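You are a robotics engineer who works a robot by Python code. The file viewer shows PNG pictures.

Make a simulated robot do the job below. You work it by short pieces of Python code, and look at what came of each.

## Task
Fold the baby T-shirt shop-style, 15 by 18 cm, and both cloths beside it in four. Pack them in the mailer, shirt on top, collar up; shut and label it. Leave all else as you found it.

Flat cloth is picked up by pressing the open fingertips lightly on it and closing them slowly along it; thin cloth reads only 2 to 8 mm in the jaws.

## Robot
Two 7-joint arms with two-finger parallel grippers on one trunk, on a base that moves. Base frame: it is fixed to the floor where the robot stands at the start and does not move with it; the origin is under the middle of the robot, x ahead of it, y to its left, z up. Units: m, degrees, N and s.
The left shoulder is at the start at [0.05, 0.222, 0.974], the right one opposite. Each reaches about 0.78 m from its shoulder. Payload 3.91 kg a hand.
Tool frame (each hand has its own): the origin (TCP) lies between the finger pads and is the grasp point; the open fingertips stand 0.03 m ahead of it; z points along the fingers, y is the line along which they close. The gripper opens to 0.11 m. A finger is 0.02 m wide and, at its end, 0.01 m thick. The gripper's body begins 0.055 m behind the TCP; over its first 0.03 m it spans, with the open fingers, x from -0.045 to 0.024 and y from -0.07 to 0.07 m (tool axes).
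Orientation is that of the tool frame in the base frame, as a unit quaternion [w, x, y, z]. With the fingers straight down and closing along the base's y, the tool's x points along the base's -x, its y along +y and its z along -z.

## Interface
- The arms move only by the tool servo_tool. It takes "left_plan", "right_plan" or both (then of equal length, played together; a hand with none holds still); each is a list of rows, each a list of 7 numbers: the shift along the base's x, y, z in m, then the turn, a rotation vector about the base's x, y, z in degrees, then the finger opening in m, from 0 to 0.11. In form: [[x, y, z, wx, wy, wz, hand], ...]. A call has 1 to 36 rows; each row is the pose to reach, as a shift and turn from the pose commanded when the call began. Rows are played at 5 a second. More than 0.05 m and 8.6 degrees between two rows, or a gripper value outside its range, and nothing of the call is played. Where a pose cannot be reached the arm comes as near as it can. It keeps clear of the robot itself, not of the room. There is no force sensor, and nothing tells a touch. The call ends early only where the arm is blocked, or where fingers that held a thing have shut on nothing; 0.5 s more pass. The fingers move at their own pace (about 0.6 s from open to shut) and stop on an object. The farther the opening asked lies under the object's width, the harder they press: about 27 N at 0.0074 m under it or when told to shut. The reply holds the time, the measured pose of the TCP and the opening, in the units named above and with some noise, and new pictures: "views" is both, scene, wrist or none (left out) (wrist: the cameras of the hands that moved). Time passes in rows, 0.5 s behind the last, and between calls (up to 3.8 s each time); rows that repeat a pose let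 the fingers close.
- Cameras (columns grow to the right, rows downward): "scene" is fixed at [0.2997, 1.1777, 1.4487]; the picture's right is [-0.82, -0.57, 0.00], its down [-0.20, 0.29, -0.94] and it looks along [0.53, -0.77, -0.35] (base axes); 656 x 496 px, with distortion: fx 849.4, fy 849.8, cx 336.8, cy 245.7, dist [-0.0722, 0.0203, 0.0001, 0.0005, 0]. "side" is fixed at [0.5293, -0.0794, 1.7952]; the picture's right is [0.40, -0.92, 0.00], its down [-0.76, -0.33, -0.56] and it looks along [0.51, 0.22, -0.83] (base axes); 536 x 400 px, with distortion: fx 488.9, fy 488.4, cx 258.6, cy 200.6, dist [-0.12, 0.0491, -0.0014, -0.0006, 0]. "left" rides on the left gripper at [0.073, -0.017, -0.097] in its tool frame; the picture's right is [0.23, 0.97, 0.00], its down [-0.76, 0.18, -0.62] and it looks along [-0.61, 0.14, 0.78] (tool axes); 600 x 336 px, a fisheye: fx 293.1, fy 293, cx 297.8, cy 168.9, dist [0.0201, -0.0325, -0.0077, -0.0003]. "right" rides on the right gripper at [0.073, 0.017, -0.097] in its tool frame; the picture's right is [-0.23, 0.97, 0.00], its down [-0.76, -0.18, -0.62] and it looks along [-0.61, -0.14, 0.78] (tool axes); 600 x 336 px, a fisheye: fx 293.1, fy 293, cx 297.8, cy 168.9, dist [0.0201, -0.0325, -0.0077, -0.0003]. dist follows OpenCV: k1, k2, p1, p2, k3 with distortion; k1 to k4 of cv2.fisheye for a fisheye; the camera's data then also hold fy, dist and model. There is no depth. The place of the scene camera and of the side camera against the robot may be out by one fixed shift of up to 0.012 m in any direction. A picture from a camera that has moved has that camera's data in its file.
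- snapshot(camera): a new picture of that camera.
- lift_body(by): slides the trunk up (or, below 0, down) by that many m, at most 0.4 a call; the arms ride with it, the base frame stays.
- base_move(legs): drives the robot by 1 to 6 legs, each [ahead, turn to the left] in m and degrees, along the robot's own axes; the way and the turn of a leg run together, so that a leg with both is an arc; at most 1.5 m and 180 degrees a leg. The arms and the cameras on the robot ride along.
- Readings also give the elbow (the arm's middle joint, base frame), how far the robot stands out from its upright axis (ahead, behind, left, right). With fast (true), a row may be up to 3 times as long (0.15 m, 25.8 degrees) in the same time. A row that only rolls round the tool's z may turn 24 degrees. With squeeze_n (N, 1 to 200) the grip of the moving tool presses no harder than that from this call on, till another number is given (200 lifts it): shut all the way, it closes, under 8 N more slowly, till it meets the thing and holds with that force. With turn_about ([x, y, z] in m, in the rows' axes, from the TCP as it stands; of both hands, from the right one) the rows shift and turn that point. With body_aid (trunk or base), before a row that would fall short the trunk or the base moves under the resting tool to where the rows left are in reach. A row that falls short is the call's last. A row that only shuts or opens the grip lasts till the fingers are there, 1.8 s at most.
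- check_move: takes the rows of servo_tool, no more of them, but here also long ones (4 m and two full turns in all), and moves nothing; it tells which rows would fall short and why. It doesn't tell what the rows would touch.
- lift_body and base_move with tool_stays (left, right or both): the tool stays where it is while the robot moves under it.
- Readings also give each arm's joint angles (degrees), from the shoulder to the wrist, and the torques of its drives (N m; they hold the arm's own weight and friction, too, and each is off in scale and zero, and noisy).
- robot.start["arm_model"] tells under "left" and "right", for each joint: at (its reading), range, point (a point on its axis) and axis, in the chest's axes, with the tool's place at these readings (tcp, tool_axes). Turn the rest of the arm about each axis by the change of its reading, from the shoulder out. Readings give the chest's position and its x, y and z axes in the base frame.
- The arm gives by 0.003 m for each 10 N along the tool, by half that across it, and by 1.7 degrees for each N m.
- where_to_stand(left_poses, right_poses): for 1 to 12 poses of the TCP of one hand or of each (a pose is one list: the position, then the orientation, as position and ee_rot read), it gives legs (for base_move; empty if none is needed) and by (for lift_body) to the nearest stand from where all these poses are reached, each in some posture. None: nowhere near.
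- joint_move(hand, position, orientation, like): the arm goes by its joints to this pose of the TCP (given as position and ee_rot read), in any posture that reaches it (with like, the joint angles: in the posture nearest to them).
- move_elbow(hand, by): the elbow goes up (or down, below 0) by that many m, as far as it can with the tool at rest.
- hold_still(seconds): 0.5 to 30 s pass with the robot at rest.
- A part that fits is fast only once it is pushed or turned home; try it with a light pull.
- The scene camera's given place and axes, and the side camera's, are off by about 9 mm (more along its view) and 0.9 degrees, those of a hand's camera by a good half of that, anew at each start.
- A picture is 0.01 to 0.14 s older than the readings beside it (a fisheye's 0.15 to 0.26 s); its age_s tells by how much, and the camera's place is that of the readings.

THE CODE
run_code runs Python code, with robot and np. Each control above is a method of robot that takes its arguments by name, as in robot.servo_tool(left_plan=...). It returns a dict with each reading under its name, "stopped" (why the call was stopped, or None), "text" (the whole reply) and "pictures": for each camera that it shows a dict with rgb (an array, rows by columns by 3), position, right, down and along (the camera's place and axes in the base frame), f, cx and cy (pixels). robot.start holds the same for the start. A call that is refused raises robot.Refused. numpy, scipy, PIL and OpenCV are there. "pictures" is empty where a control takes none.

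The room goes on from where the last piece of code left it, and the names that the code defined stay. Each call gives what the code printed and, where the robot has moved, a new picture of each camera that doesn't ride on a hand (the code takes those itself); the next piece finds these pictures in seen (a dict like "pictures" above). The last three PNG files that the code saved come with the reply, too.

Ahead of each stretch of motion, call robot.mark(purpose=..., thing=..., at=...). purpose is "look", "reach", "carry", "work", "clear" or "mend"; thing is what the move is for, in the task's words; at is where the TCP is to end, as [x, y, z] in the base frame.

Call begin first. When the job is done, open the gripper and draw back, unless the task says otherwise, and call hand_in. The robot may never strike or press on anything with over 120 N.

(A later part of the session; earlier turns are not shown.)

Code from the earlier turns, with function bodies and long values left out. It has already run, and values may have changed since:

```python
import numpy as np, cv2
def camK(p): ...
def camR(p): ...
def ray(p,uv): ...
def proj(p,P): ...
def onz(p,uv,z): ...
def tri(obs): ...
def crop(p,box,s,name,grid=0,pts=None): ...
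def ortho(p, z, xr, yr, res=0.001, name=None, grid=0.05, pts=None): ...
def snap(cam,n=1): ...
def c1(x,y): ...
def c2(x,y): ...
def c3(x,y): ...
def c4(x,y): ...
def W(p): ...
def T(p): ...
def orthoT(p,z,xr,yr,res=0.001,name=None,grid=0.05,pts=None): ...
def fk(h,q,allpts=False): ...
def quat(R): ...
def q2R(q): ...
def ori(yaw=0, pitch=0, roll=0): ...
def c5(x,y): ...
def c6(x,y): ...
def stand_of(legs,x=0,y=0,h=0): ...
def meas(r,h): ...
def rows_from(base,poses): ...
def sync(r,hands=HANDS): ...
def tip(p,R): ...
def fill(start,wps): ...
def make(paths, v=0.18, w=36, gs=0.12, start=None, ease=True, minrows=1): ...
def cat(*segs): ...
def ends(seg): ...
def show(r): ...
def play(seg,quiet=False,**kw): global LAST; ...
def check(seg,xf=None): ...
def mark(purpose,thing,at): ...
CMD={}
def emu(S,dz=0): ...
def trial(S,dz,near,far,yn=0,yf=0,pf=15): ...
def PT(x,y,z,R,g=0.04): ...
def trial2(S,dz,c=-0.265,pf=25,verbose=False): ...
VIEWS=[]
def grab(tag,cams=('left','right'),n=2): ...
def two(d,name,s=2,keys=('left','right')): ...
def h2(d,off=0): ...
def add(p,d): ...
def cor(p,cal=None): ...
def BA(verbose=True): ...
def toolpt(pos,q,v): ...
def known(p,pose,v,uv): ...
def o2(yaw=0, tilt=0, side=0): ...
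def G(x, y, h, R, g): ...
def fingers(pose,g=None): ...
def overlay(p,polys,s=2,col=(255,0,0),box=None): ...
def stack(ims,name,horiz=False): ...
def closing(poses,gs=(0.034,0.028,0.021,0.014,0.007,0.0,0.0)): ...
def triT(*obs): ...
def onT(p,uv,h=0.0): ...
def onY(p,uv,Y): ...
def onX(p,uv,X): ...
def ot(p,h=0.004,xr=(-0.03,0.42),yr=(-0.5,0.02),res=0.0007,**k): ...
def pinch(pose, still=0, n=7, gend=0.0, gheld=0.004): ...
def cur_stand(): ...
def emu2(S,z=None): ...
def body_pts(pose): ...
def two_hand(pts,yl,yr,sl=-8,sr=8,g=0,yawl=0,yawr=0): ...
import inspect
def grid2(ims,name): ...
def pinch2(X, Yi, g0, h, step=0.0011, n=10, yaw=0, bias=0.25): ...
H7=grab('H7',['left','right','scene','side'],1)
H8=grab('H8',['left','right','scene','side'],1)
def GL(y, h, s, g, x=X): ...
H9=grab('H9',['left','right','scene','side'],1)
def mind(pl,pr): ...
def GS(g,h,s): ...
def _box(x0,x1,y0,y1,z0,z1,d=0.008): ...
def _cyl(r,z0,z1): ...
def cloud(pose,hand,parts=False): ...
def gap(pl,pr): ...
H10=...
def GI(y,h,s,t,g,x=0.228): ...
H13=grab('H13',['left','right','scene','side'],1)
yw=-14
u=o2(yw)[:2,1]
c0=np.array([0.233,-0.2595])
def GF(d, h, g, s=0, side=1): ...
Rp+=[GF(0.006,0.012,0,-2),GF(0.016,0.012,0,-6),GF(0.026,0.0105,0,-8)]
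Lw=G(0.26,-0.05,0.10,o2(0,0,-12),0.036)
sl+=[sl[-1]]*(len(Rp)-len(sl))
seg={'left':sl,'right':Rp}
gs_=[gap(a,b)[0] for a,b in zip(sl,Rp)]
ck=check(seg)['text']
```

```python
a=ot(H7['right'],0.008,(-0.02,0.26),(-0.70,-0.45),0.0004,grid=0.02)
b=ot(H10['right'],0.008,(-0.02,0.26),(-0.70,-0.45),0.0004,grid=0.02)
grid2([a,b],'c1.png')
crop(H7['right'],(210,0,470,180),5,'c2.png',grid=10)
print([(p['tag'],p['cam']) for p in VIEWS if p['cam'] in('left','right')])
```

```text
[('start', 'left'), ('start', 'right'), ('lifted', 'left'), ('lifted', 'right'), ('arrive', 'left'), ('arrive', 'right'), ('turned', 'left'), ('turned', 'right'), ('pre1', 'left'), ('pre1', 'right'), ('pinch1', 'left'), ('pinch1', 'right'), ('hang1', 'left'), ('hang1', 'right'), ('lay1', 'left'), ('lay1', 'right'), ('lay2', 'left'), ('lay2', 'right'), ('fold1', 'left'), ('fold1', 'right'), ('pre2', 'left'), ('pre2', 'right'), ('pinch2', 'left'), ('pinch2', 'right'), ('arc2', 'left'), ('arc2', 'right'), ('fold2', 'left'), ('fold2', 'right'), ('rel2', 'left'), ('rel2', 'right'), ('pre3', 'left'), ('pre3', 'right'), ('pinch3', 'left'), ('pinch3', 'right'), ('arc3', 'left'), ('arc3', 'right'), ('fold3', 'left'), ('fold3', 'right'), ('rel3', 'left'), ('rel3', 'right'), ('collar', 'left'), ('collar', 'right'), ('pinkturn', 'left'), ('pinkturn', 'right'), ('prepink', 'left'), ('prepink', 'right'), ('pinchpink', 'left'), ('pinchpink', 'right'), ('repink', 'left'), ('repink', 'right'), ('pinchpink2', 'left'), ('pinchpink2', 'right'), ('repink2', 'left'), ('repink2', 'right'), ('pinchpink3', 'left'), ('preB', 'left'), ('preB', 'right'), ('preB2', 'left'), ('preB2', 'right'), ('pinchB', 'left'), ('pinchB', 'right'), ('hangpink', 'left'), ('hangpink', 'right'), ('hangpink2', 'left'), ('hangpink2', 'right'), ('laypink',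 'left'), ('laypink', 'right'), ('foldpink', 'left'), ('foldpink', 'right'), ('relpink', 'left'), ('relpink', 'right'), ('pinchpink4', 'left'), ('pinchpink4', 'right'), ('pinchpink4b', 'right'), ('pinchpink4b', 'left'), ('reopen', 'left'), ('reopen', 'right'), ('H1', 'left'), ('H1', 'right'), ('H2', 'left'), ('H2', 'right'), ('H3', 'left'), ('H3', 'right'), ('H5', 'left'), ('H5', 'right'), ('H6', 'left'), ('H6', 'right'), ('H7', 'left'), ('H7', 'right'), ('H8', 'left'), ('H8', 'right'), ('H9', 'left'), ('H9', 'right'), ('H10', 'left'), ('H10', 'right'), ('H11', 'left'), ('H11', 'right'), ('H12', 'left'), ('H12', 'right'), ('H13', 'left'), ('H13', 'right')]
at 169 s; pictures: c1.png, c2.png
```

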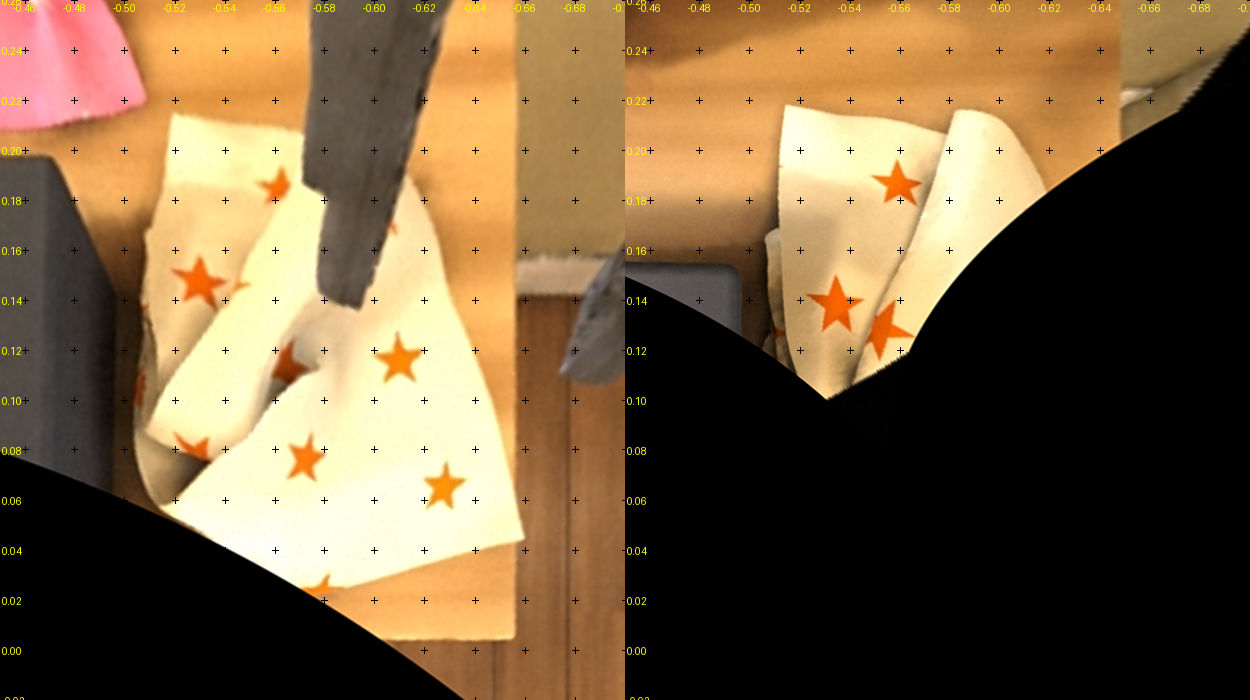

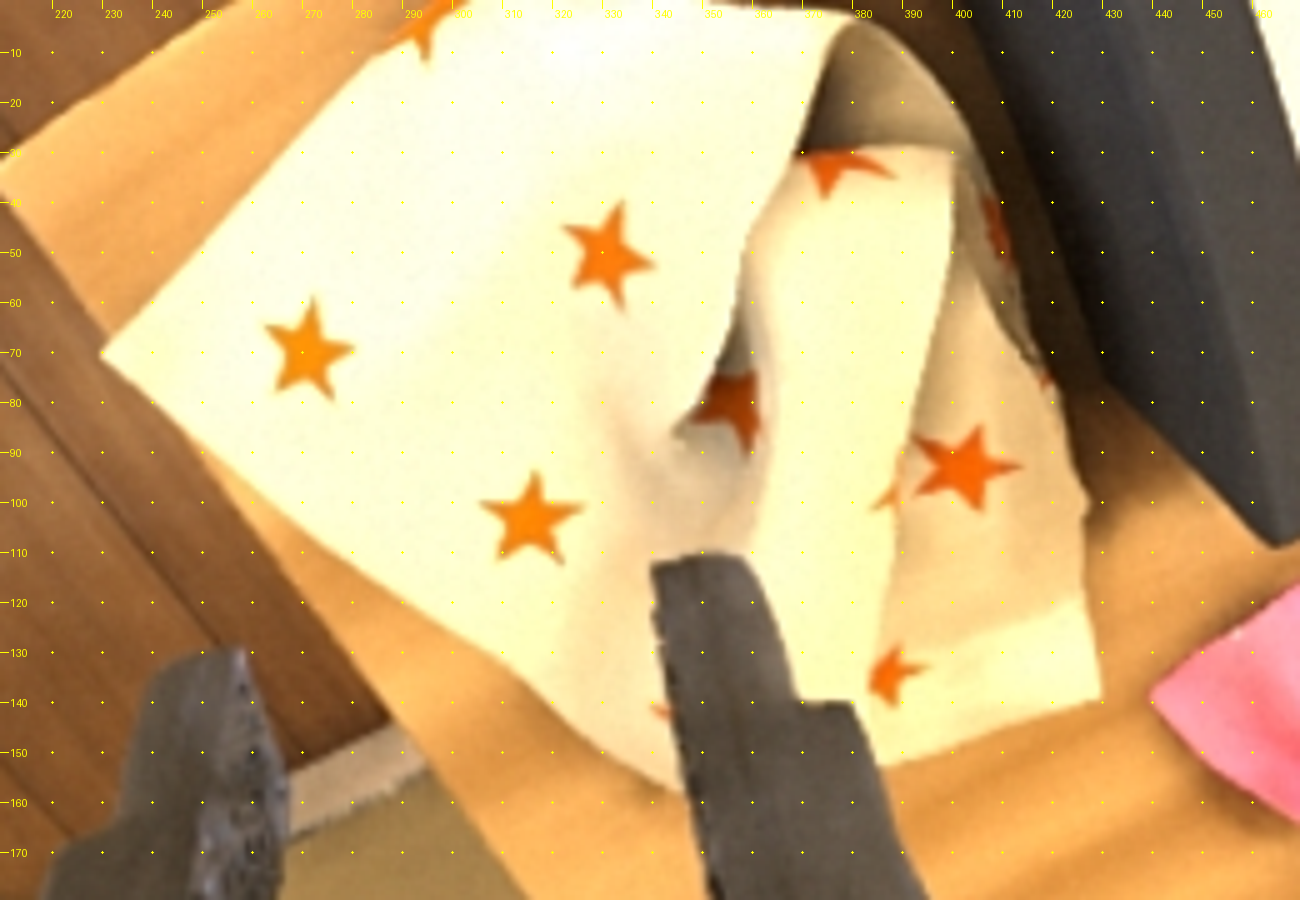

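```python
def trial3(S,Ls,Rs,z=None):
    xf=emu2(S,z); out=[]
    n=max(len(Ls),len(Rs)); seg={}
    if Ls: seg['left']=Ls+[Ls[-1]]*(n-len(Ls))
    if Rs: seg['right']=Rs+[Rs[-1]]*(n-len(Rs))
    try: t=check(seg,xf)['text']
    except Exception as e: t='ERR '+str(e)
    return t
Ls=[G(0.2,-0.42,0.12,o2(-20),0.036),G(0.203,-0.545,0.001,o2(-9),0.036),G(0.27,-0.47,0.28,o2(0),0),G(0.31,-0.43,0.27,o2(0),0),G(0.18,-0.43,0.12,o2(0),0),G(0.305,-0.43,0.005,o2(0),0),G(0.2,-0.15,0.12,o2(0),0)]
Rs=[G(0.1,-0.66,0.10,o2(-50),0.036),G(0.075,-0.643,0.001,o2(-72),0.036),G(0.2,-0.66,0.28,o2(-20),0),G(0.31,-0.64,0.27,o2(0),0),G(0.18,-0.64,0.12,o2(0),0),G(0.305,-0.64,0.005,o2(0),0),G(0.24,-0.67,-0.02,o2(0,10,55),0.05),G(0.24,-0.54,0.11,o2(0,10,0),0),G(0.24,-0.41,0.01,o2(0,10,-45),0)]
for S in ((-0.209,-0.299,-18),(-0.209,-0.299,-35),(-0.165,-0.33,-25),(-0.165,-0.33,-32),(-0.165,-0.33,-38)):
    print(S,trial3(S,Ls,Rs)[:500]); print()
print(gap(Ls[1],Rs[1]))
```

```text
(-0.209, -0.299, -18) right hand would fall short: row 4, 7, 8 (row 4: joint 7 at its end (1 is at the shoulder); short by 0.004 m and 1.0 degrees; another posture of the arm reaches the last pose; with body_aid the robot looks for a place from which the rows are in reach)

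(-0.209, -0.299, -35) right hand would fall short: row 4, 5, 6, 7, 8, 9 (row 4: joint 7 at its end (1 is at the shoulder); short by 0.063 m and 12.0 degrees; no clear posture reaches the last pose from here; it does with the tool turned by [24.0, -2.0, 18.0] degrees about the base axes; with body_aid the robot looks for a place from which the rows are in reach)

(-0.165, -0.33, -25) right hand would fall short: row 7, 8, 9 (row 7: joint 7 at its end (1 is at the shoulder); short by 0.051 m and 32.0 degrees; no clear posture reaches the last pose from here; it does with the tool turned by [14.0, 6.0, 2.0] degrees about the base axes; with body_aid the robot looks for a place from which the rows are in reach)

(-0.165, -0.33, -32) left hand would fall short: row 7, 8, 9 (row 7: joint 4 at its end (1 is at the shoulder); short by 0.039 m and 0.0 degrees; the last pose is in reach with the trunk moved by -0.1 m; with body_aid the robot looks for a place from which the rows are in reach)
right hand would fall short: row 4, 7, 8, 9 (row 4: joint 7 at its end (1 is at the shoulder); short by 0.005 m and 1.0 degrees; no clear posture reaches the last pose from here; it does with the tool turned by [25.0, 15.0, 4.0] degrees abou

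(-0.165, -0.33, -38) left hand would fall short: row 7, 8, 9 (row 7: joint 4 at its end (1 is at the shoulder); short by 0.079 m and 0.0 degrees; the last pose is in reach with the trunk moved by -0.1 m; with body_aid the robot looks for a place from which the rows are in reach)
right hand would fall short: row 4, 6, 7, 8, 9 (row 4: joint 7 at its end (1 is at the shoulder); short by 0.026 m and 5.0 degrees; no clear posture reaches the last pose from here; it does with the tool turned by [24.0, 0.0, 18.0] degrees a

(0.0165, 'cam', 'cam')
at 169 s; pictures: scene, side
```

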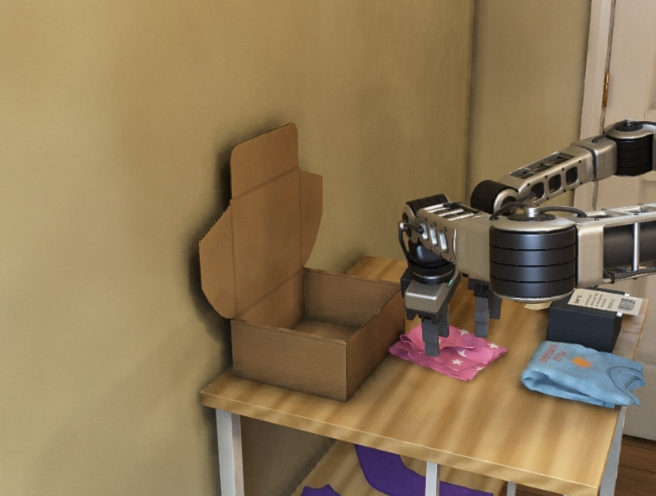

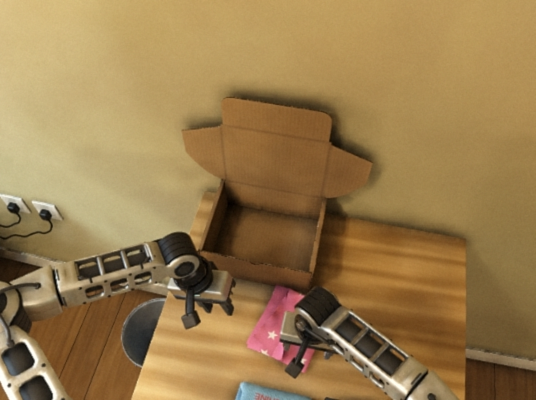

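```python
FL=np.diag([-1.,-1.,1.])
def o3(yaw=0,tilt=0,side=0): return o2(yaw,tilt,side)@FL
Ls=[CMD['left']]*2+[G(0.2,-0.42,0.12,o2(-20),0.036),G(0.203,-0.545,0.001,o2(-9),0.036),G(0.27,-0.47,0.28,o2(0),0),G(0.31,-0.43,0.27,o2(0),0),G(0.18,-0.43,0.12,o2(0),0),G(0.305,-0.43,0.005,o2(0),0),G(0.2,-0.2,0.1,o2(0),0)]
Rs=[G(0.2,-0.45,0.1,o2(-100),0.036),G(0.15,-0.6,0.1,o2(-200),0.036),G(0.1,-0.66,0.10,o3(-70),0.036),G(0.075,-0.643,0.001,o3(-72),0.036),G(0.2,-0.66,0.28,o3(-20),0),G(0.31,-0.64,0.27,o3(0),0),G(0.18,-0.64,0.12,o3(0),0),G(0.305,-0.64,0.005,o3(0),0),G(0.24,-0.67,-0.02,o3(0,10,55),0.05),G(0.24,-0.54,0.11,o3(0,10,0),0),G(0.24,-0.41,0.01,o3(0,10,-35),0)]
for S in ((-0.209,-0.299,-18),(-0.18,-0.31,-18),(-0.165,-0.33,-18),(-0.165,-0.33,-25),(-0.165,-0.33,-32)):
    print(S,trial3(S,Ls,Rs)[:600]); print()
print(gap(Ls[3],Rs[3]))
```

```text
(-0.209, -0.299, -18) left hand would fall short: row 4, 5, 6, 7 (row 4: the arm would meet the other arm; short by 0.111 m and 8.0 degrees; another posture of the arm reaches the last pose; with body_aid the robot looks for a place from which the rows are in reach)
right hand would fall short: row 2, 3, 4, 5, 6, 7, 8, 9, 10, 11 (row 2: joint 7 at its end (1 is at the shoulder); short by 0.071 m and 117.0 degrees; another posture of the arm reaches the last pose; with body_aid the robot looks for a place from which the rows are in reach)

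(-0.18, -0.31, -18) left hand would fall short: row 4, 5, 6, 7 (row 4: the arm would meet the other arm; short by 0.107 m and 7.0 degrees; another posture of the arm reaches the last pose; with body_aid the robot looks for a place from which the rows are in reach)
right hand would fall short: row 2, 3, 4, 5, 6, 7, 8, 9, 10, 11 (row 2: joint 7 at its end (1 is at the shoulder); short by 0.068 m and 112.0 degrees; another posture of the arm reaches the last pose; with body_aid the robot looks for a place from which the rows are in reach)

(-0.165, -0.33, -18) left hand would fall short: row 4, 5, 6, 7 (row 4: the arm would meet the other arm; short by 0.102 m and 7.0 degrees; another posture of the arm reaches the last pose; with body_aid the robot looks for a place from which the rows are in reach)
right hand would fall short: row 2, 3, 4, 5, 6, 7, 8, 9, 10, 11 (row 2: joint 7 at its end (1 is at the shoulder); short by 0.065 m and 107.0 degrees; another posture of the arm reaches the last pose; with body_aid the robot looks for a place from which the rows are in reach)

(-0.165, -0.33, -25) left hand would fall short: row 4, 5, 6 (row 4: the arm would meet the other arm; short by 0.105 m and 7.0 degrees; another posture of the arm reaches the last pose; with body_aid the robot looks for a place from which the rows are in reach)
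right hand would fall short: row 2, 3, 4, 5, 6, 11 (row 2: joint 7 at its end (1 is at the shoulder); short by 0.067 m and 111.0 degrees; another posture of the arm reaches the last pose; with body_aid the robot looks for a place from which the rows are in reach)

(-0.165, -0.33, -32) left hand would fall short: row 4, 5, 6, 9, 10, 11 (row 4: the arm would meet the other arm; short by 0.111 m and 8.0 degrees; the last pose is in reach with the trunk moved by -0.1 m; with body_aid the robot looks for a place from which the rows are in reach)
right hand would fall short: row 2, 3, 4, 5, 6, 11 (row 2: joint 7 at its end (1 is at the shoulder); short by 0.071 m and 115.0 degrees; no clear posture reaches the last pose from here; it does with the tool turned by [13.0, 7.0, 2.0] degrees about the base axes; with body_aid the robot looks for a place from which the rows are in reac

(0.0298, 'cam', 'block')
at 169 s; pictures: scene, side
```

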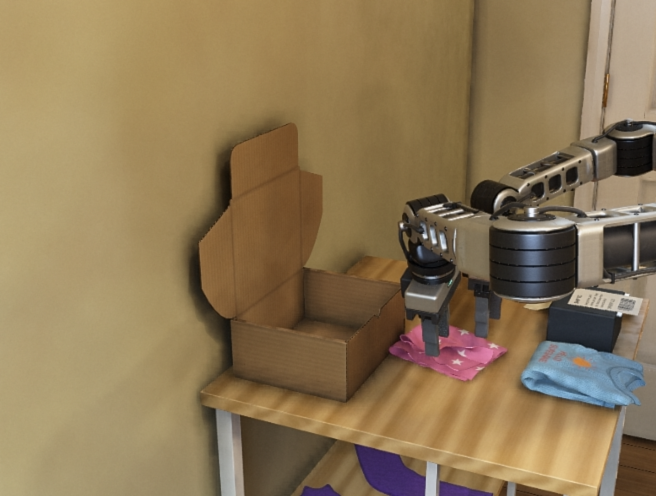

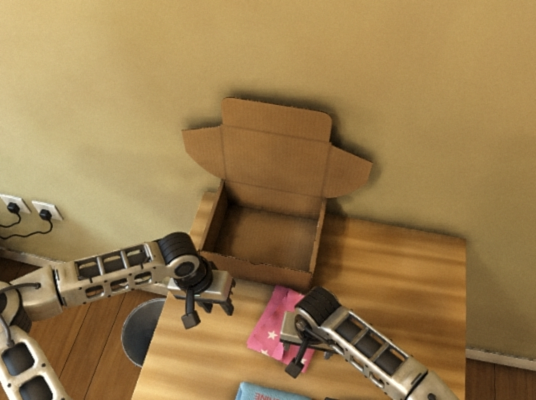

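```python
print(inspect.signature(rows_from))
if '_rows_from0' not in globals(): _rows_from0=rows_from
def rows_from(*a,**k):
    rows=[list(x) for x in _rows_from0(*a,**k)]; prev=np.zeros(3)
    for x in rows:
        v=np.array(x[3:6]); n=np.linalg.norm(v)
        if n>1e-6:
            w=v*(1-360/n)
            if np.linalg.norm(w-prev)<np.linalg.norm(v-prev) and n>75: v=w
        x[3:6]=[float(t) for t in v]; prev=v
    return rows
for S in ((-0.209,-0.299,-18),(-0.18,-0.31,-18),(-0.165,-0.33,-18),(-0.165,-0.33,-25),(-0.165,-0.33,-32)):
    print(S,trial3(S,Ls,Rs)[:600]); print()
```

```text
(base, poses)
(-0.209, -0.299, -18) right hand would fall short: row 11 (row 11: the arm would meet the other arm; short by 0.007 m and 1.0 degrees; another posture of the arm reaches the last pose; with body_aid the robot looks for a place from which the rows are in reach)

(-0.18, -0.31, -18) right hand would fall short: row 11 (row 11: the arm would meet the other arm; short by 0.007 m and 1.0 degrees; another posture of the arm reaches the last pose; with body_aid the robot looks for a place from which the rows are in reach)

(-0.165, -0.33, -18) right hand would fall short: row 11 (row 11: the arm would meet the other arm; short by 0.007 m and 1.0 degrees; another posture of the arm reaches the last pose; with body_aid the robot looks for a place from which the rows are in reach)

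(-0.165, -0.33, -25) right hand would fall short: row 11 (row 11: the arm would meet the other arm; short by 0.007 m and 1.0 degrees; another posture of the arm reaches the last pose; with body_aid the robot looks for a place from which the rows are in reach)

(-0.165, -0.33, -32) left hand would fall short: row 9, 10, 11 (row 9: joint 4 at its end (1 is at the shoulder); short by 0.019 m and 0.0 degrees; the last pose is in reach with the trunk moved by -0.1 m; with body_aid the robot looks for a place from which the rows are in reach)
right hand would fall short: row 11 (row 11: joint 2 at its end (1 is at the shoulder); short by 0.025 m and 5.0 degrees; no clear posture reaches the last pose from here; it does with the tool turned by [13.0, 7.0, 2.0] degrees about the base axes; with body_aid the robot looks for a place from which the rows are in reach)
at 169 s; pictures: scene, side
```

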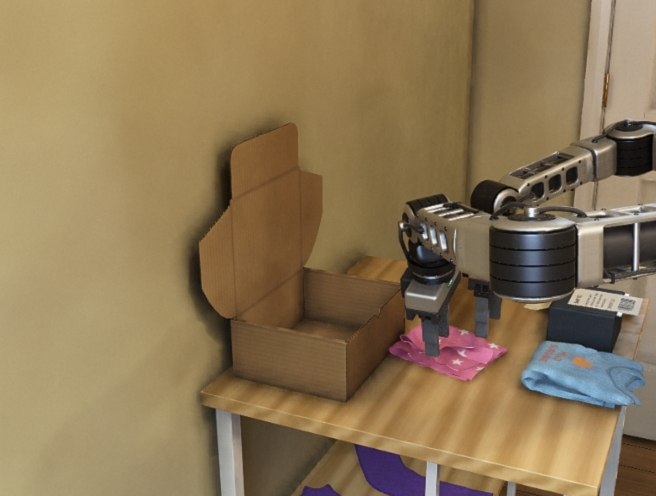

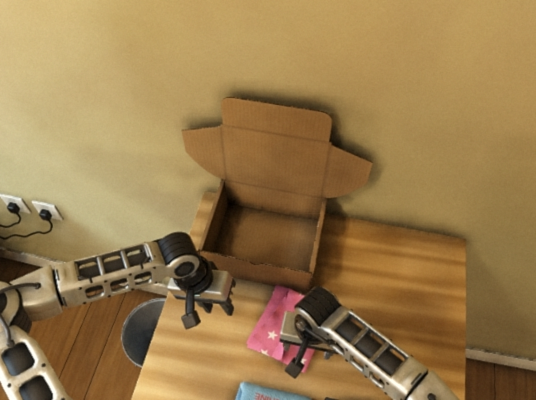

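```python
def GF(d,h,g,s=0):
    R=o2(yw,0,s); c=c0+u*(d-g/2*np.cos(np.radians(s))); return G(c[0],c[1],h,R,g)
Lp=[CMD['left']]*2+make({'left':[G(0.25,-0.22,0.07,o2(-8,0,-5),0.036),GF(0,0.036,0.035),GF(0,0.011,0.034)]},v=0.15,w=40)['left']
Lp+=[GF(0,0.011,g) for g in (0.025,0.016,0.007,0,0)]
Lp+=[GF(0.004,0.012,0,-6),GF(0.010,0.012,0,-14),GF(0.017,0.011,0,-22),GF(0.023,0.010,0,-30),GF(0.027,0.009,0,-36)]
n=len(Lp)
from scipy.interpolate import PchipInterpolator
NR=n+13
tt=np.linspace(0,1,NR+1)[1:]
kt=[0,0.12,0.35,0.65,1.0]; kp=np.array([[0.24,-0.326,0.04],[0.235,-0.40,0.095],[0.20,-0.53,0.125],[0.13,-0.62,0.115],[0.075,-0.645,0.05]])
pp=PchipInterpolator(kt,kp)(tt); yy=-252*tt
Rall=[G(p[0],p[1],p[2],o2(y),float(max(0.036,0.07-0.2*t))) for p,y,t in zip(pp,yy,tt)]
seg={'left':Lp,'right':Rall[:n]}
gs_=[gap(a,b)[0] for a,b in zip(Lp,Rall)]; ck=check(seg)['text']; print(n,NR,252/NR,gs_,ck)
```

```text
20 33 7.636363636363637 [0.1184, 0.1345, 0.1367, 0.1256, 0.1077, 0.089, 0.0711, 0.054, 0.0616, 0.0775, 0.0983, 0.119, 0.1378, 0.1547, 0.1695, 0.2117, 0.2566, 0.2956, 0.3288, 0.352] every row is in reach
at 169 s; pictures: scene, side
```

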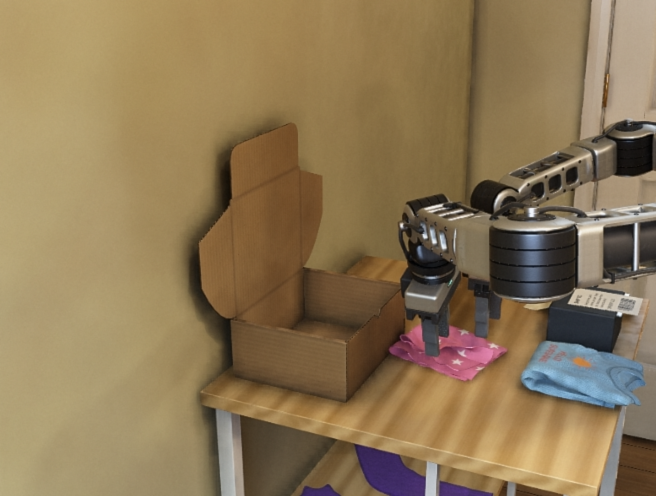

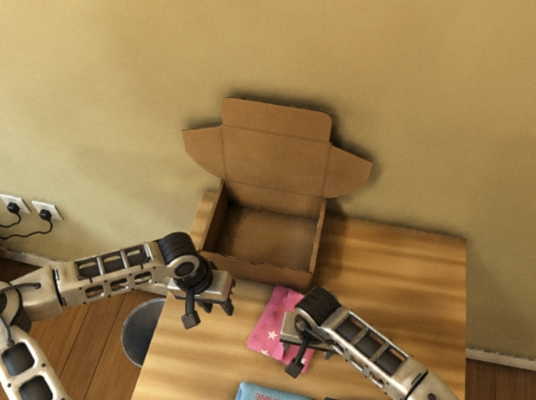

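```python
mark('mend','pink cloth',[0.243,-0.216,0.817])
r=play(seg)
H14=grab('H14',['left','right','scene','side'],1)
two(H14,'h14a.png',2,('left','right'))
crop(H14['scene'],(360,260,540,400),6,'h14c.png')
```

```text
left tcp [ 0.2441 -0.2161  0.8182] tip [ 0.2399 -0.2331  0.7939] err mm [0.3 0.1 0.1] 0.2deg grip 0.0019 q [79.6, 66.8, -104.4, 104.7, 114.3, -46.6, 24.8] tau [6.65, 0.02, 2.84, 1.03, 0.51, 0.11, -0.07]
right tcp [ 0.1392 -0.6131  0.9265] tip [ 0.1393 -0.6132  0.8965] err mm [0.1 0.1 0.1] 0.5deg grip 0.0364 q [103.3, 46.5, -106.0, 107.3, -83.2, 81.4, 14.2] tau [6.77, -0.21, 3.39, -0.02, -0.23, 0.05, -0.1]
t 173.0 stopped None chest [-0.2091 -0.2994  1.1123]
at 173 s; pictures: scene, side, h14a.png, h14c.png
```

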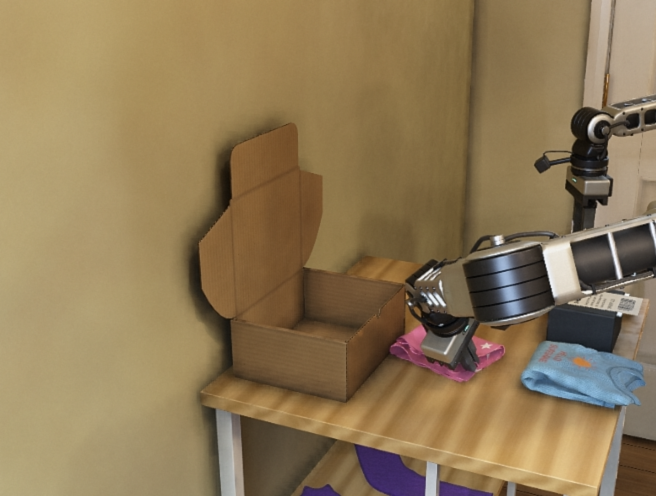

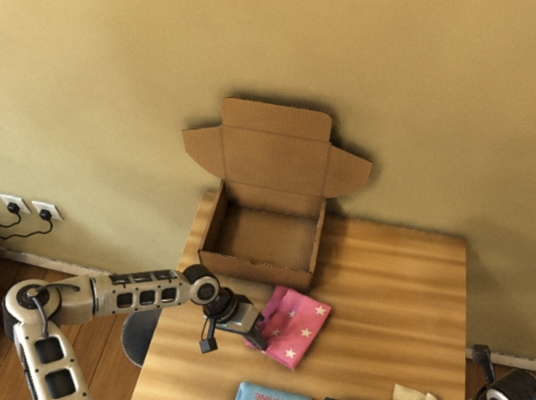

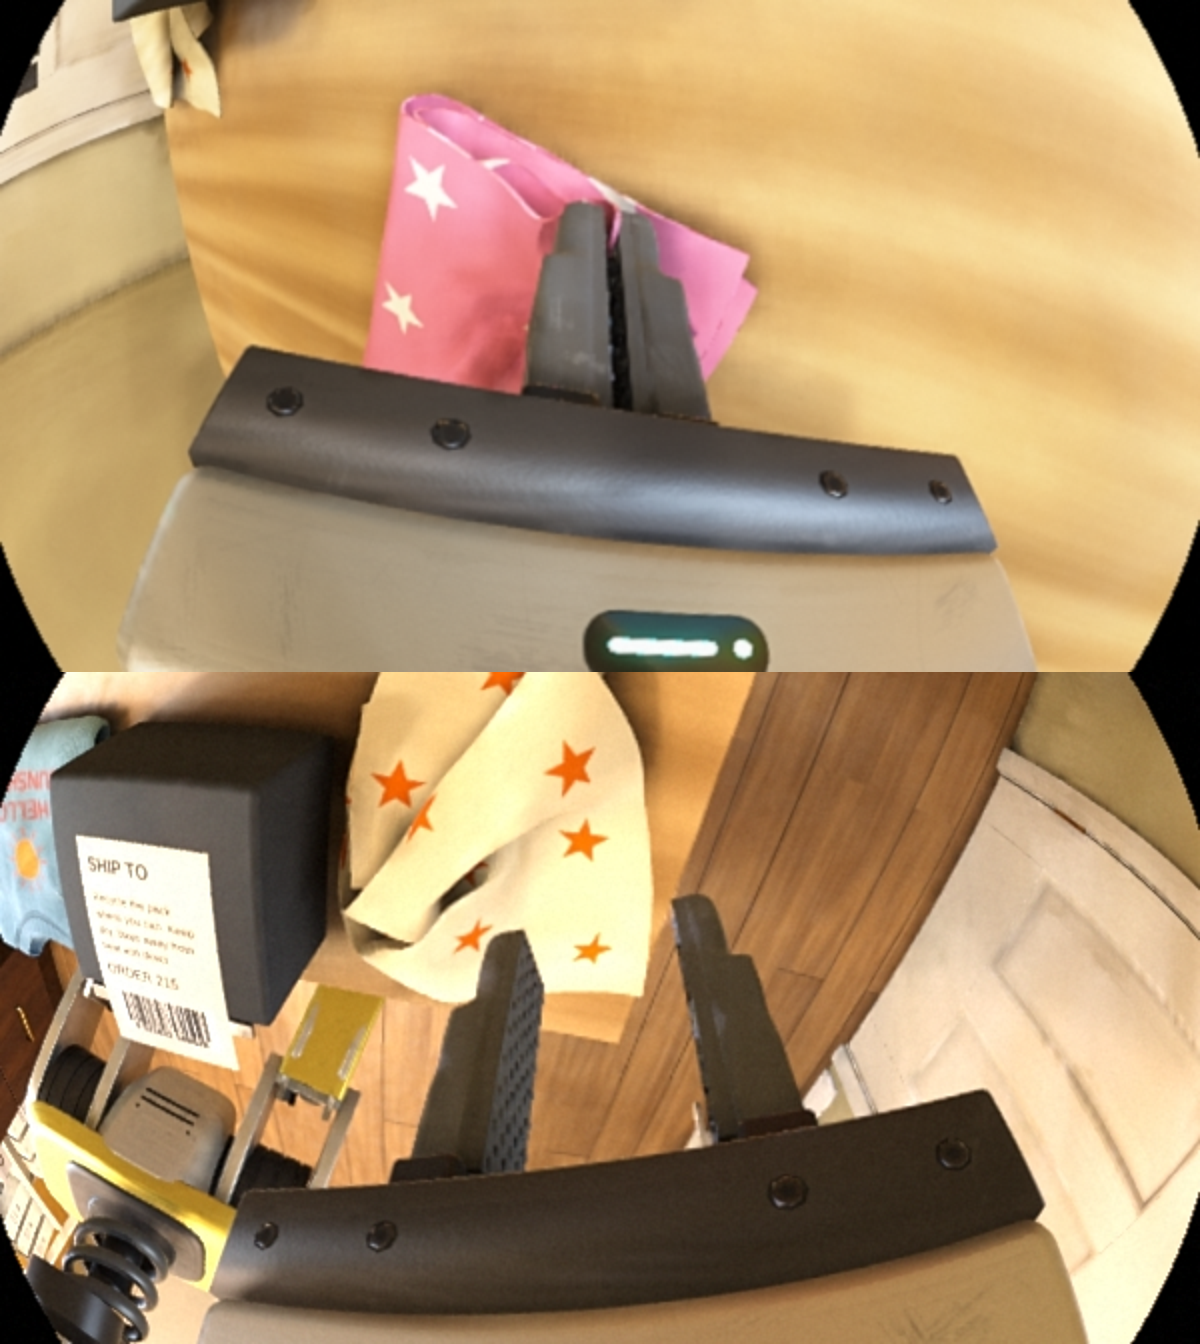

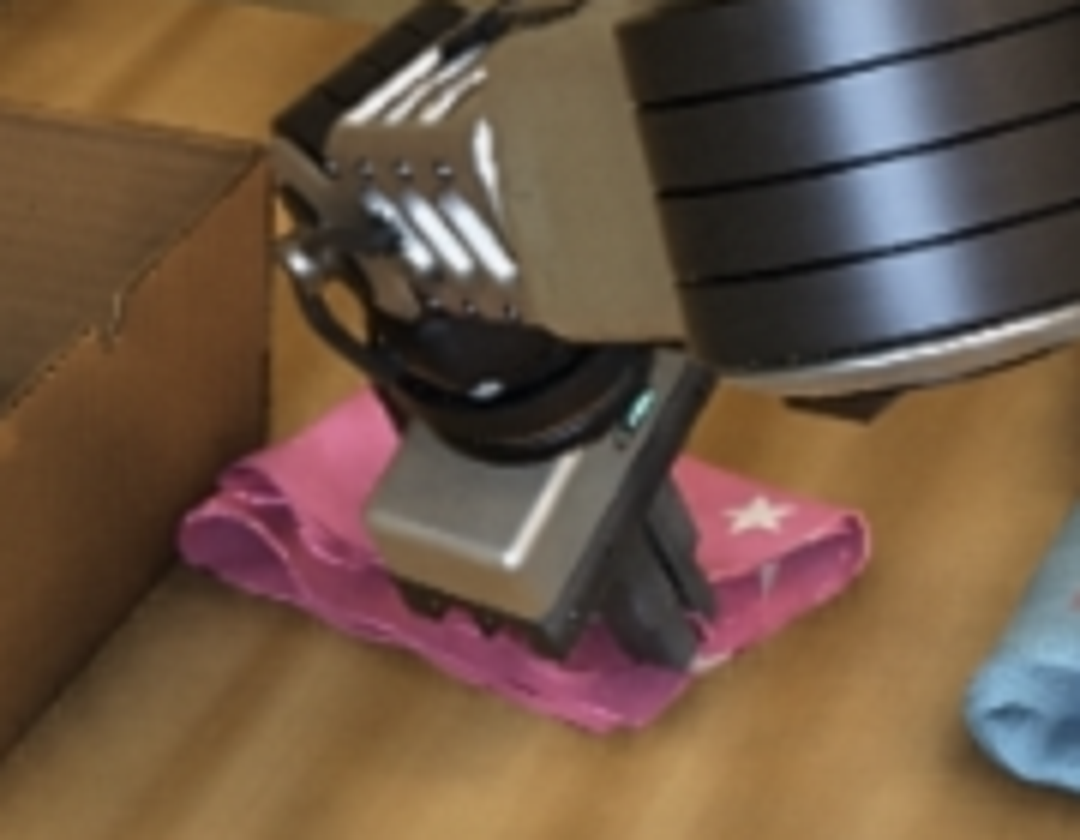

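```python
a=ot(H14['side'],0.01,(0.18,0.40),(-0.40,-0.17),0.00035,grid=0.02)
b=ot(H14['left'],0.006,(0.18,0.40),(-0.40,-0.17),0.00035,grid=0.02)
c=ot(H14['right'],0.003,(0.0,0.22),(-0.70,-0.47),0.00035,grid=0.02)
d=ot(H9['right'],0.003,(0.04,0.26),(-0.70,-0.47),0.00035,grid=0.02)
grid2([a,b,c,d],'h14b.png')
print('C2',triT((H14['right'],(321.5,161.5)),(H7['right'],(229.5,70.5))))
print('C1',triT((H8['right'],(196,131)),(H7['right'],(429.5,139)),(H10['right'],(147,162))))
print('star near C2',triT((H14['right'],(295.5,138.5)),(H7['right'],(271,70))))
print('star 2',triT((H14['right'],(291.5,84)),(H7['right'],(315.5,103.5))))
print('star C1',triT((H8['right'],(104.5,89)),(H7['right'],(386.5,135)),(H10['right'],(57,160.5))))
```

```text
C2 (array([ 0.0451, -0.6599,  0.7846]), array([0.5, 0.5]))
C1 (array([ 0.2243, -0.517 ,  0.7751]), array([0.3, 0.5, 0.7]))
star near C2 (array([ 0.0658, -0.6274,  0.7842]), array([0.5, 0.5]))
star 2 (array([ 0.1189, -0.6106,  0.7801]), array([0.3, 0.3]))
star C1 (array([ 0.1882, -0.5617,  0.782 ]), array([0.2, 0.4, 0.6]))
at 173 s; pictures: h14b.png
```

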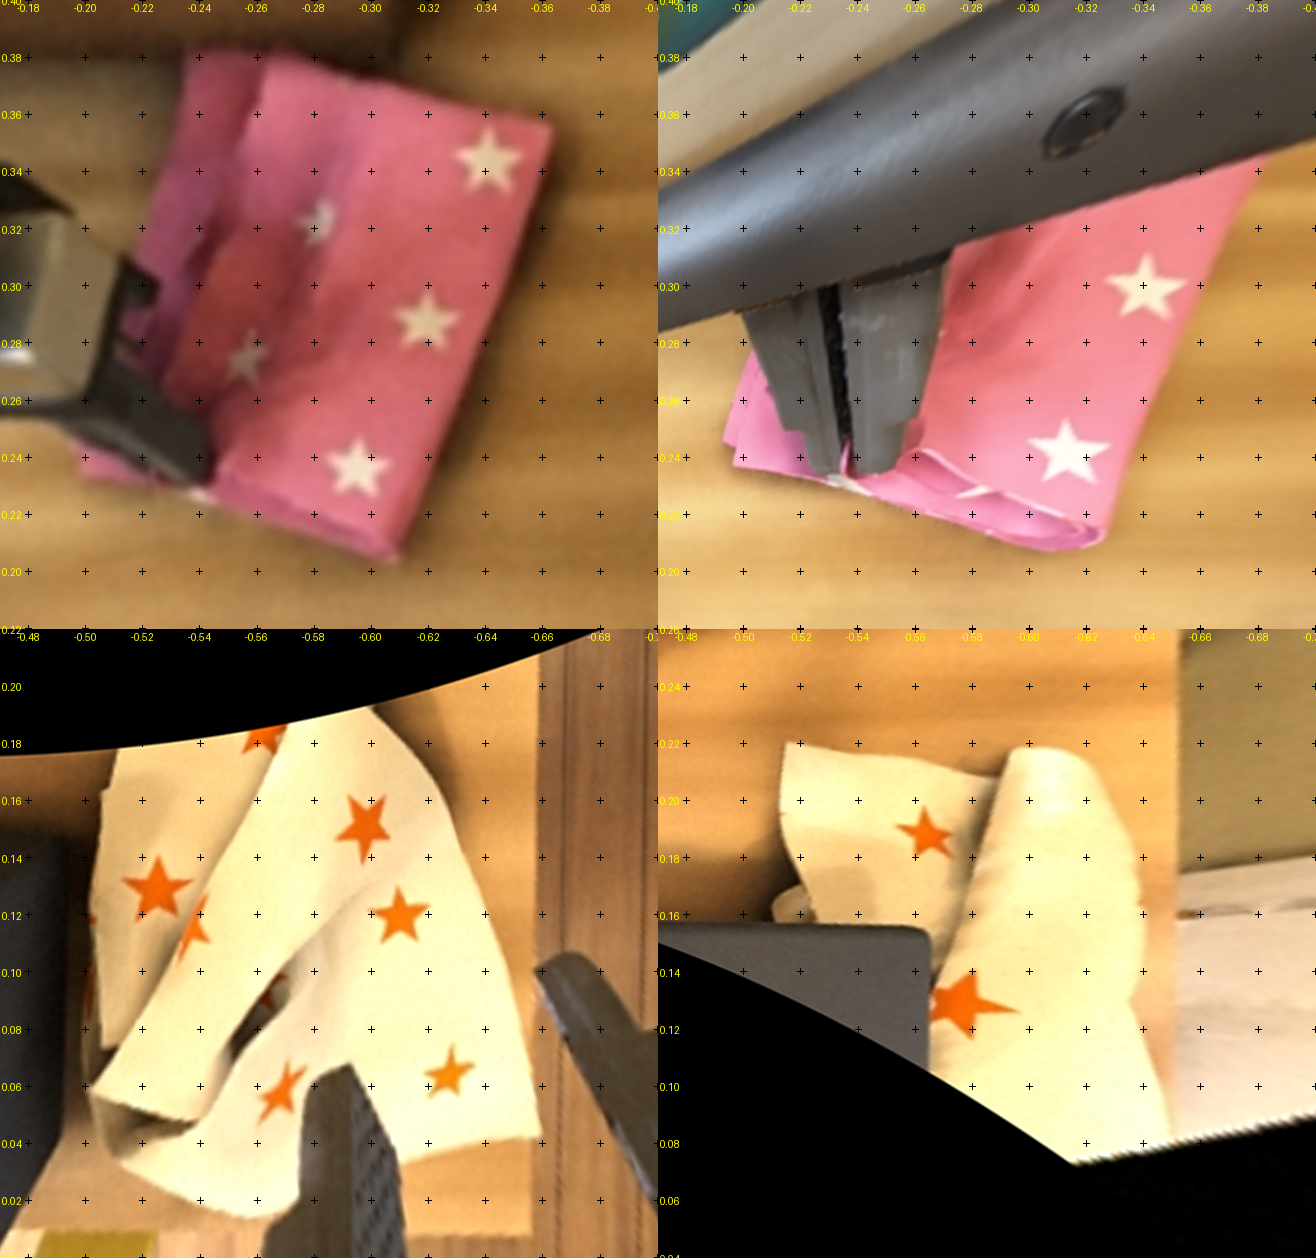

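```python
Lp=[GF(0.027,0.009,0.014,-36),GF(0.036,0.009,0.016,-34),GF(0.050,0.0095,0.014,-28),GF(0.066,0.016,0.016,-21)]
st={'left':Lp[-1]}
tail=make({'left':[G(0.25,-0.21,0.055,o2(-13,0,-12),0.028),G(0.235,-0.36,0.075,o2(-11,0,-4),0.032),G(0.207,-0.50,0.06,o2(-10),0.032),G(0.203,-0.535,0.04,o2(-10),0.032)]},v=0.22,w=40,start=st)['left']
Lp+=tail
Rrest=Rall[n:]
Rrest=Rrest[:-2]+[G(0.08,-0.645,0.06,o2(-245),0.036),G(0.073,-0.644,0.045,o2(-253),0.036),G(0.071,-0.6425,0.035,o2(-258),0.036)]
m=max(len(Lp),len(Rrest)); Lp+=[Lp[-1]]*(m-len(Lp)); Rrest+=[Rrest[-1]]*(m-len(Rrest))
seg={'left':Lp,'right':Rrest}
gs_=[gap(a,b)[0] for a,b in zip(Lp,Rrest)]; ck=check(seg)['text']; print(m,gs_,ck)
if min(gs_)>0.02 and ck.startswith('every'):
    mark('clear','pink cloth',[0.25,-0.18,0.83]); 
    mark('reach','cream cloth',[0.203,-0.535,0.85])
    r=play(seg)
    H15=grab('H15',['left','right','scene','side'],1)
    two(H15,'h15a.png',2,('left','right'))
    crop(H15['scene'],(360,260,540,400),6,'h15c.png')
```

```text
15 [0.3495, 0.3575, 0.3658, 0.3725, 0.3688, 0.3521, 0.3223, 0.28, 0.235, 0.1961, 0.1602, 0.1243, 0.0927, 0.0576, 0.0412] every row is in reach
left tcp [ 0.2023 -0.5353  0.8487] tip [ 0.2021 -0.5352  0.8187] err mm [-0.7 -0.3 -0.3] 0.3deg grip 0.0309 q [89.8, -9.4, -106.2, 59.4, 98.5, -76.1, 75.8] tau [10.36, -0.34, 2.52, -0.68, 0.18, 0.03, -0.1]
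right tcp [ 0.0704 -0.6422  0.8441] tip [ 0.0704 -0.6421  0.8141] err mm [-0.6  0.3  0.1] 0.1deg grip 0.0364 q [98.3, 58.6, -116.1, 119.1, -95.6, 71.3, 120.4] tau [5.72, 0.55, 2.85, 0.69, -0.21, 0.07, -0.1]
t 176.6 stopped None chest [-0.2091 -0.2994  1.1119]
at 177 s; pictures: scene, side, h15a.png, h15c.png
```

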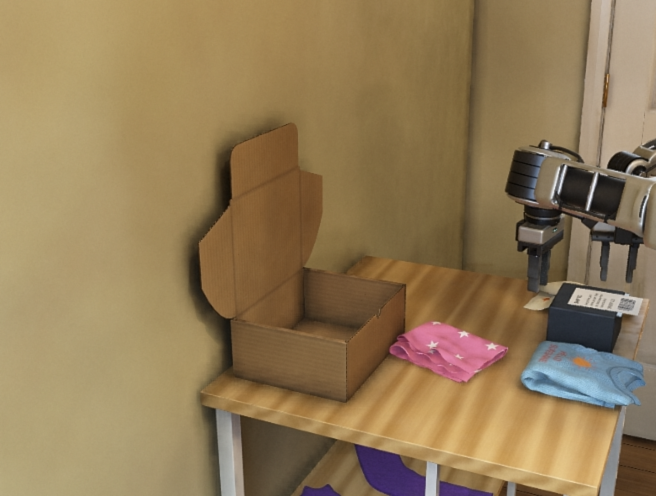

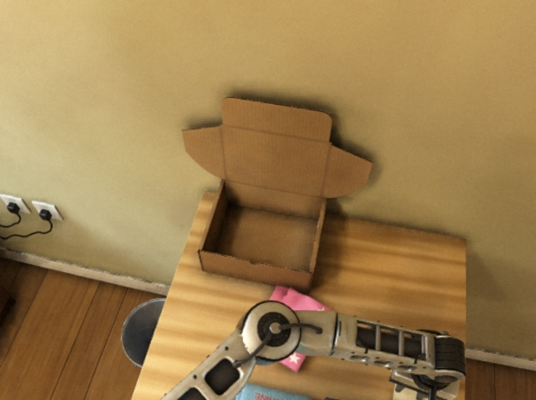

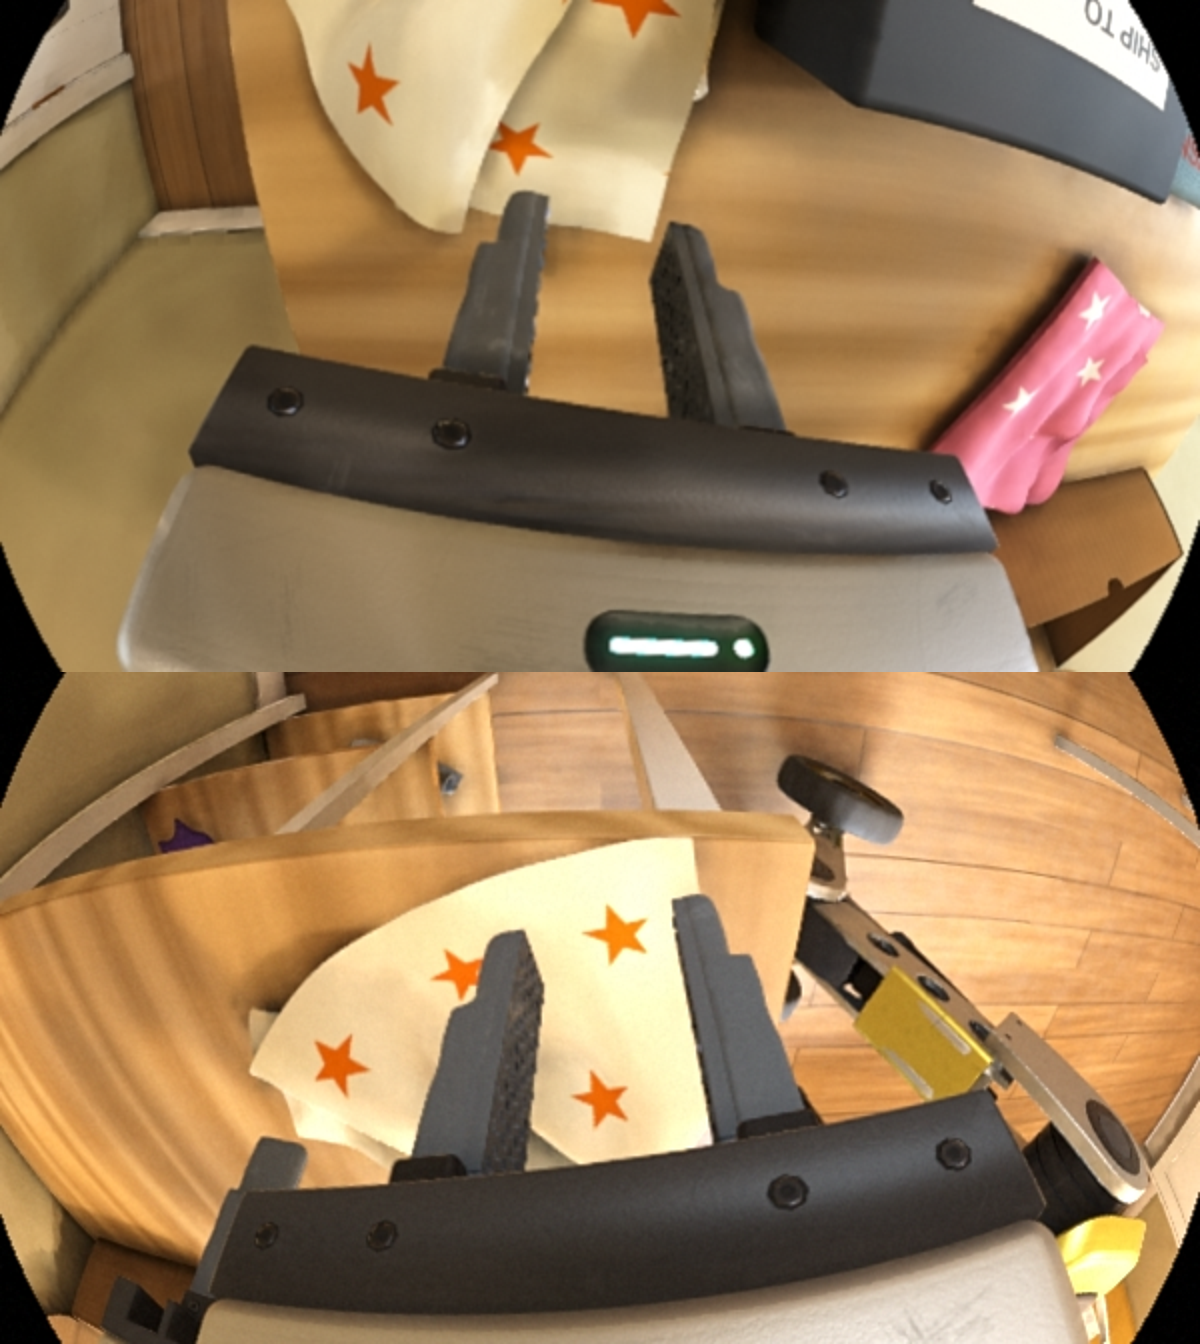

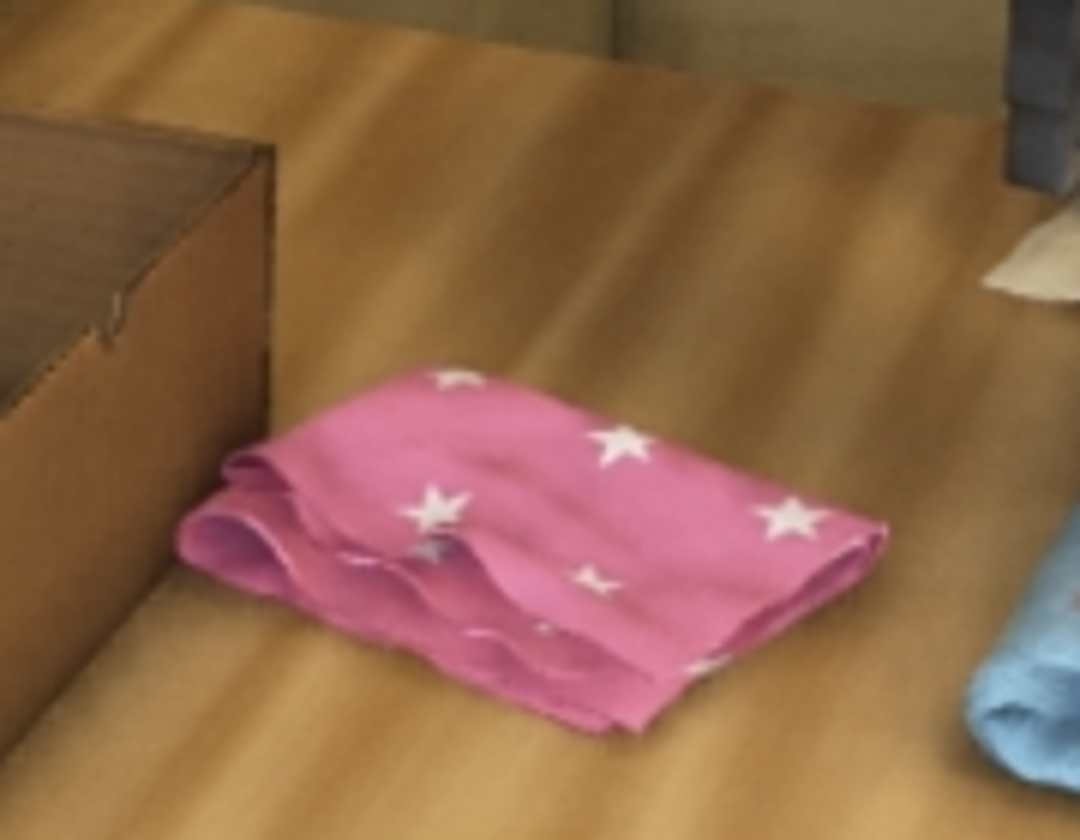

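```python
gl=G(0.2035,-0.5405,0.001,o2(-10),0.033); gr=G(0.0712,-0.6425,0.0005,o3(-78),0.036)
a=overlay(H15['left'],fingers(gl),5,box=(180,20,400,150)); b=overlay(H15['right'],fingers(gr),5,box=(200,60,420,190))
stack([a,b],'o1.png',False)
c=ot(H15['left'],0.003,(0.12,0.26),(-0.64,-0.48),0.00025,grid=0.02); d=ot(H15['right'],0.003,(0.0,0.14),(-0.70,-0.54),0.00025,grid=0.02)
grid2([c,d],'o2.png')
print(triT((H15['left'],(326,120)),(H8['right'],(196,131)),(H7['right'],(429.5,139)),(H10['right'],(147,162))))
print('arch tip',triT((H15['left'],(230,116)),(H15['right'],(125,201)),(H8['right'],(88,141))))
print('C2',triT((H15['right'],(346,83)),(H14['right'],(321.5,161.5)),(H7['right'],(229.5,70.5))))
```

```text
(array([ 0.2241, -0.5166,  0.7762]), array([1.3, 0.6, 1. , 0.5]))
arch tip (array([ 0.2122, -0.5769,  0.7969]), array([1.7, 0.7, 1.8]))
C2 (array([ 0.0451, -0.6599,  0.7846]), array([0. , 0.5, 0.5]))
at 177 s; pictures: o1.png, o2.png
```

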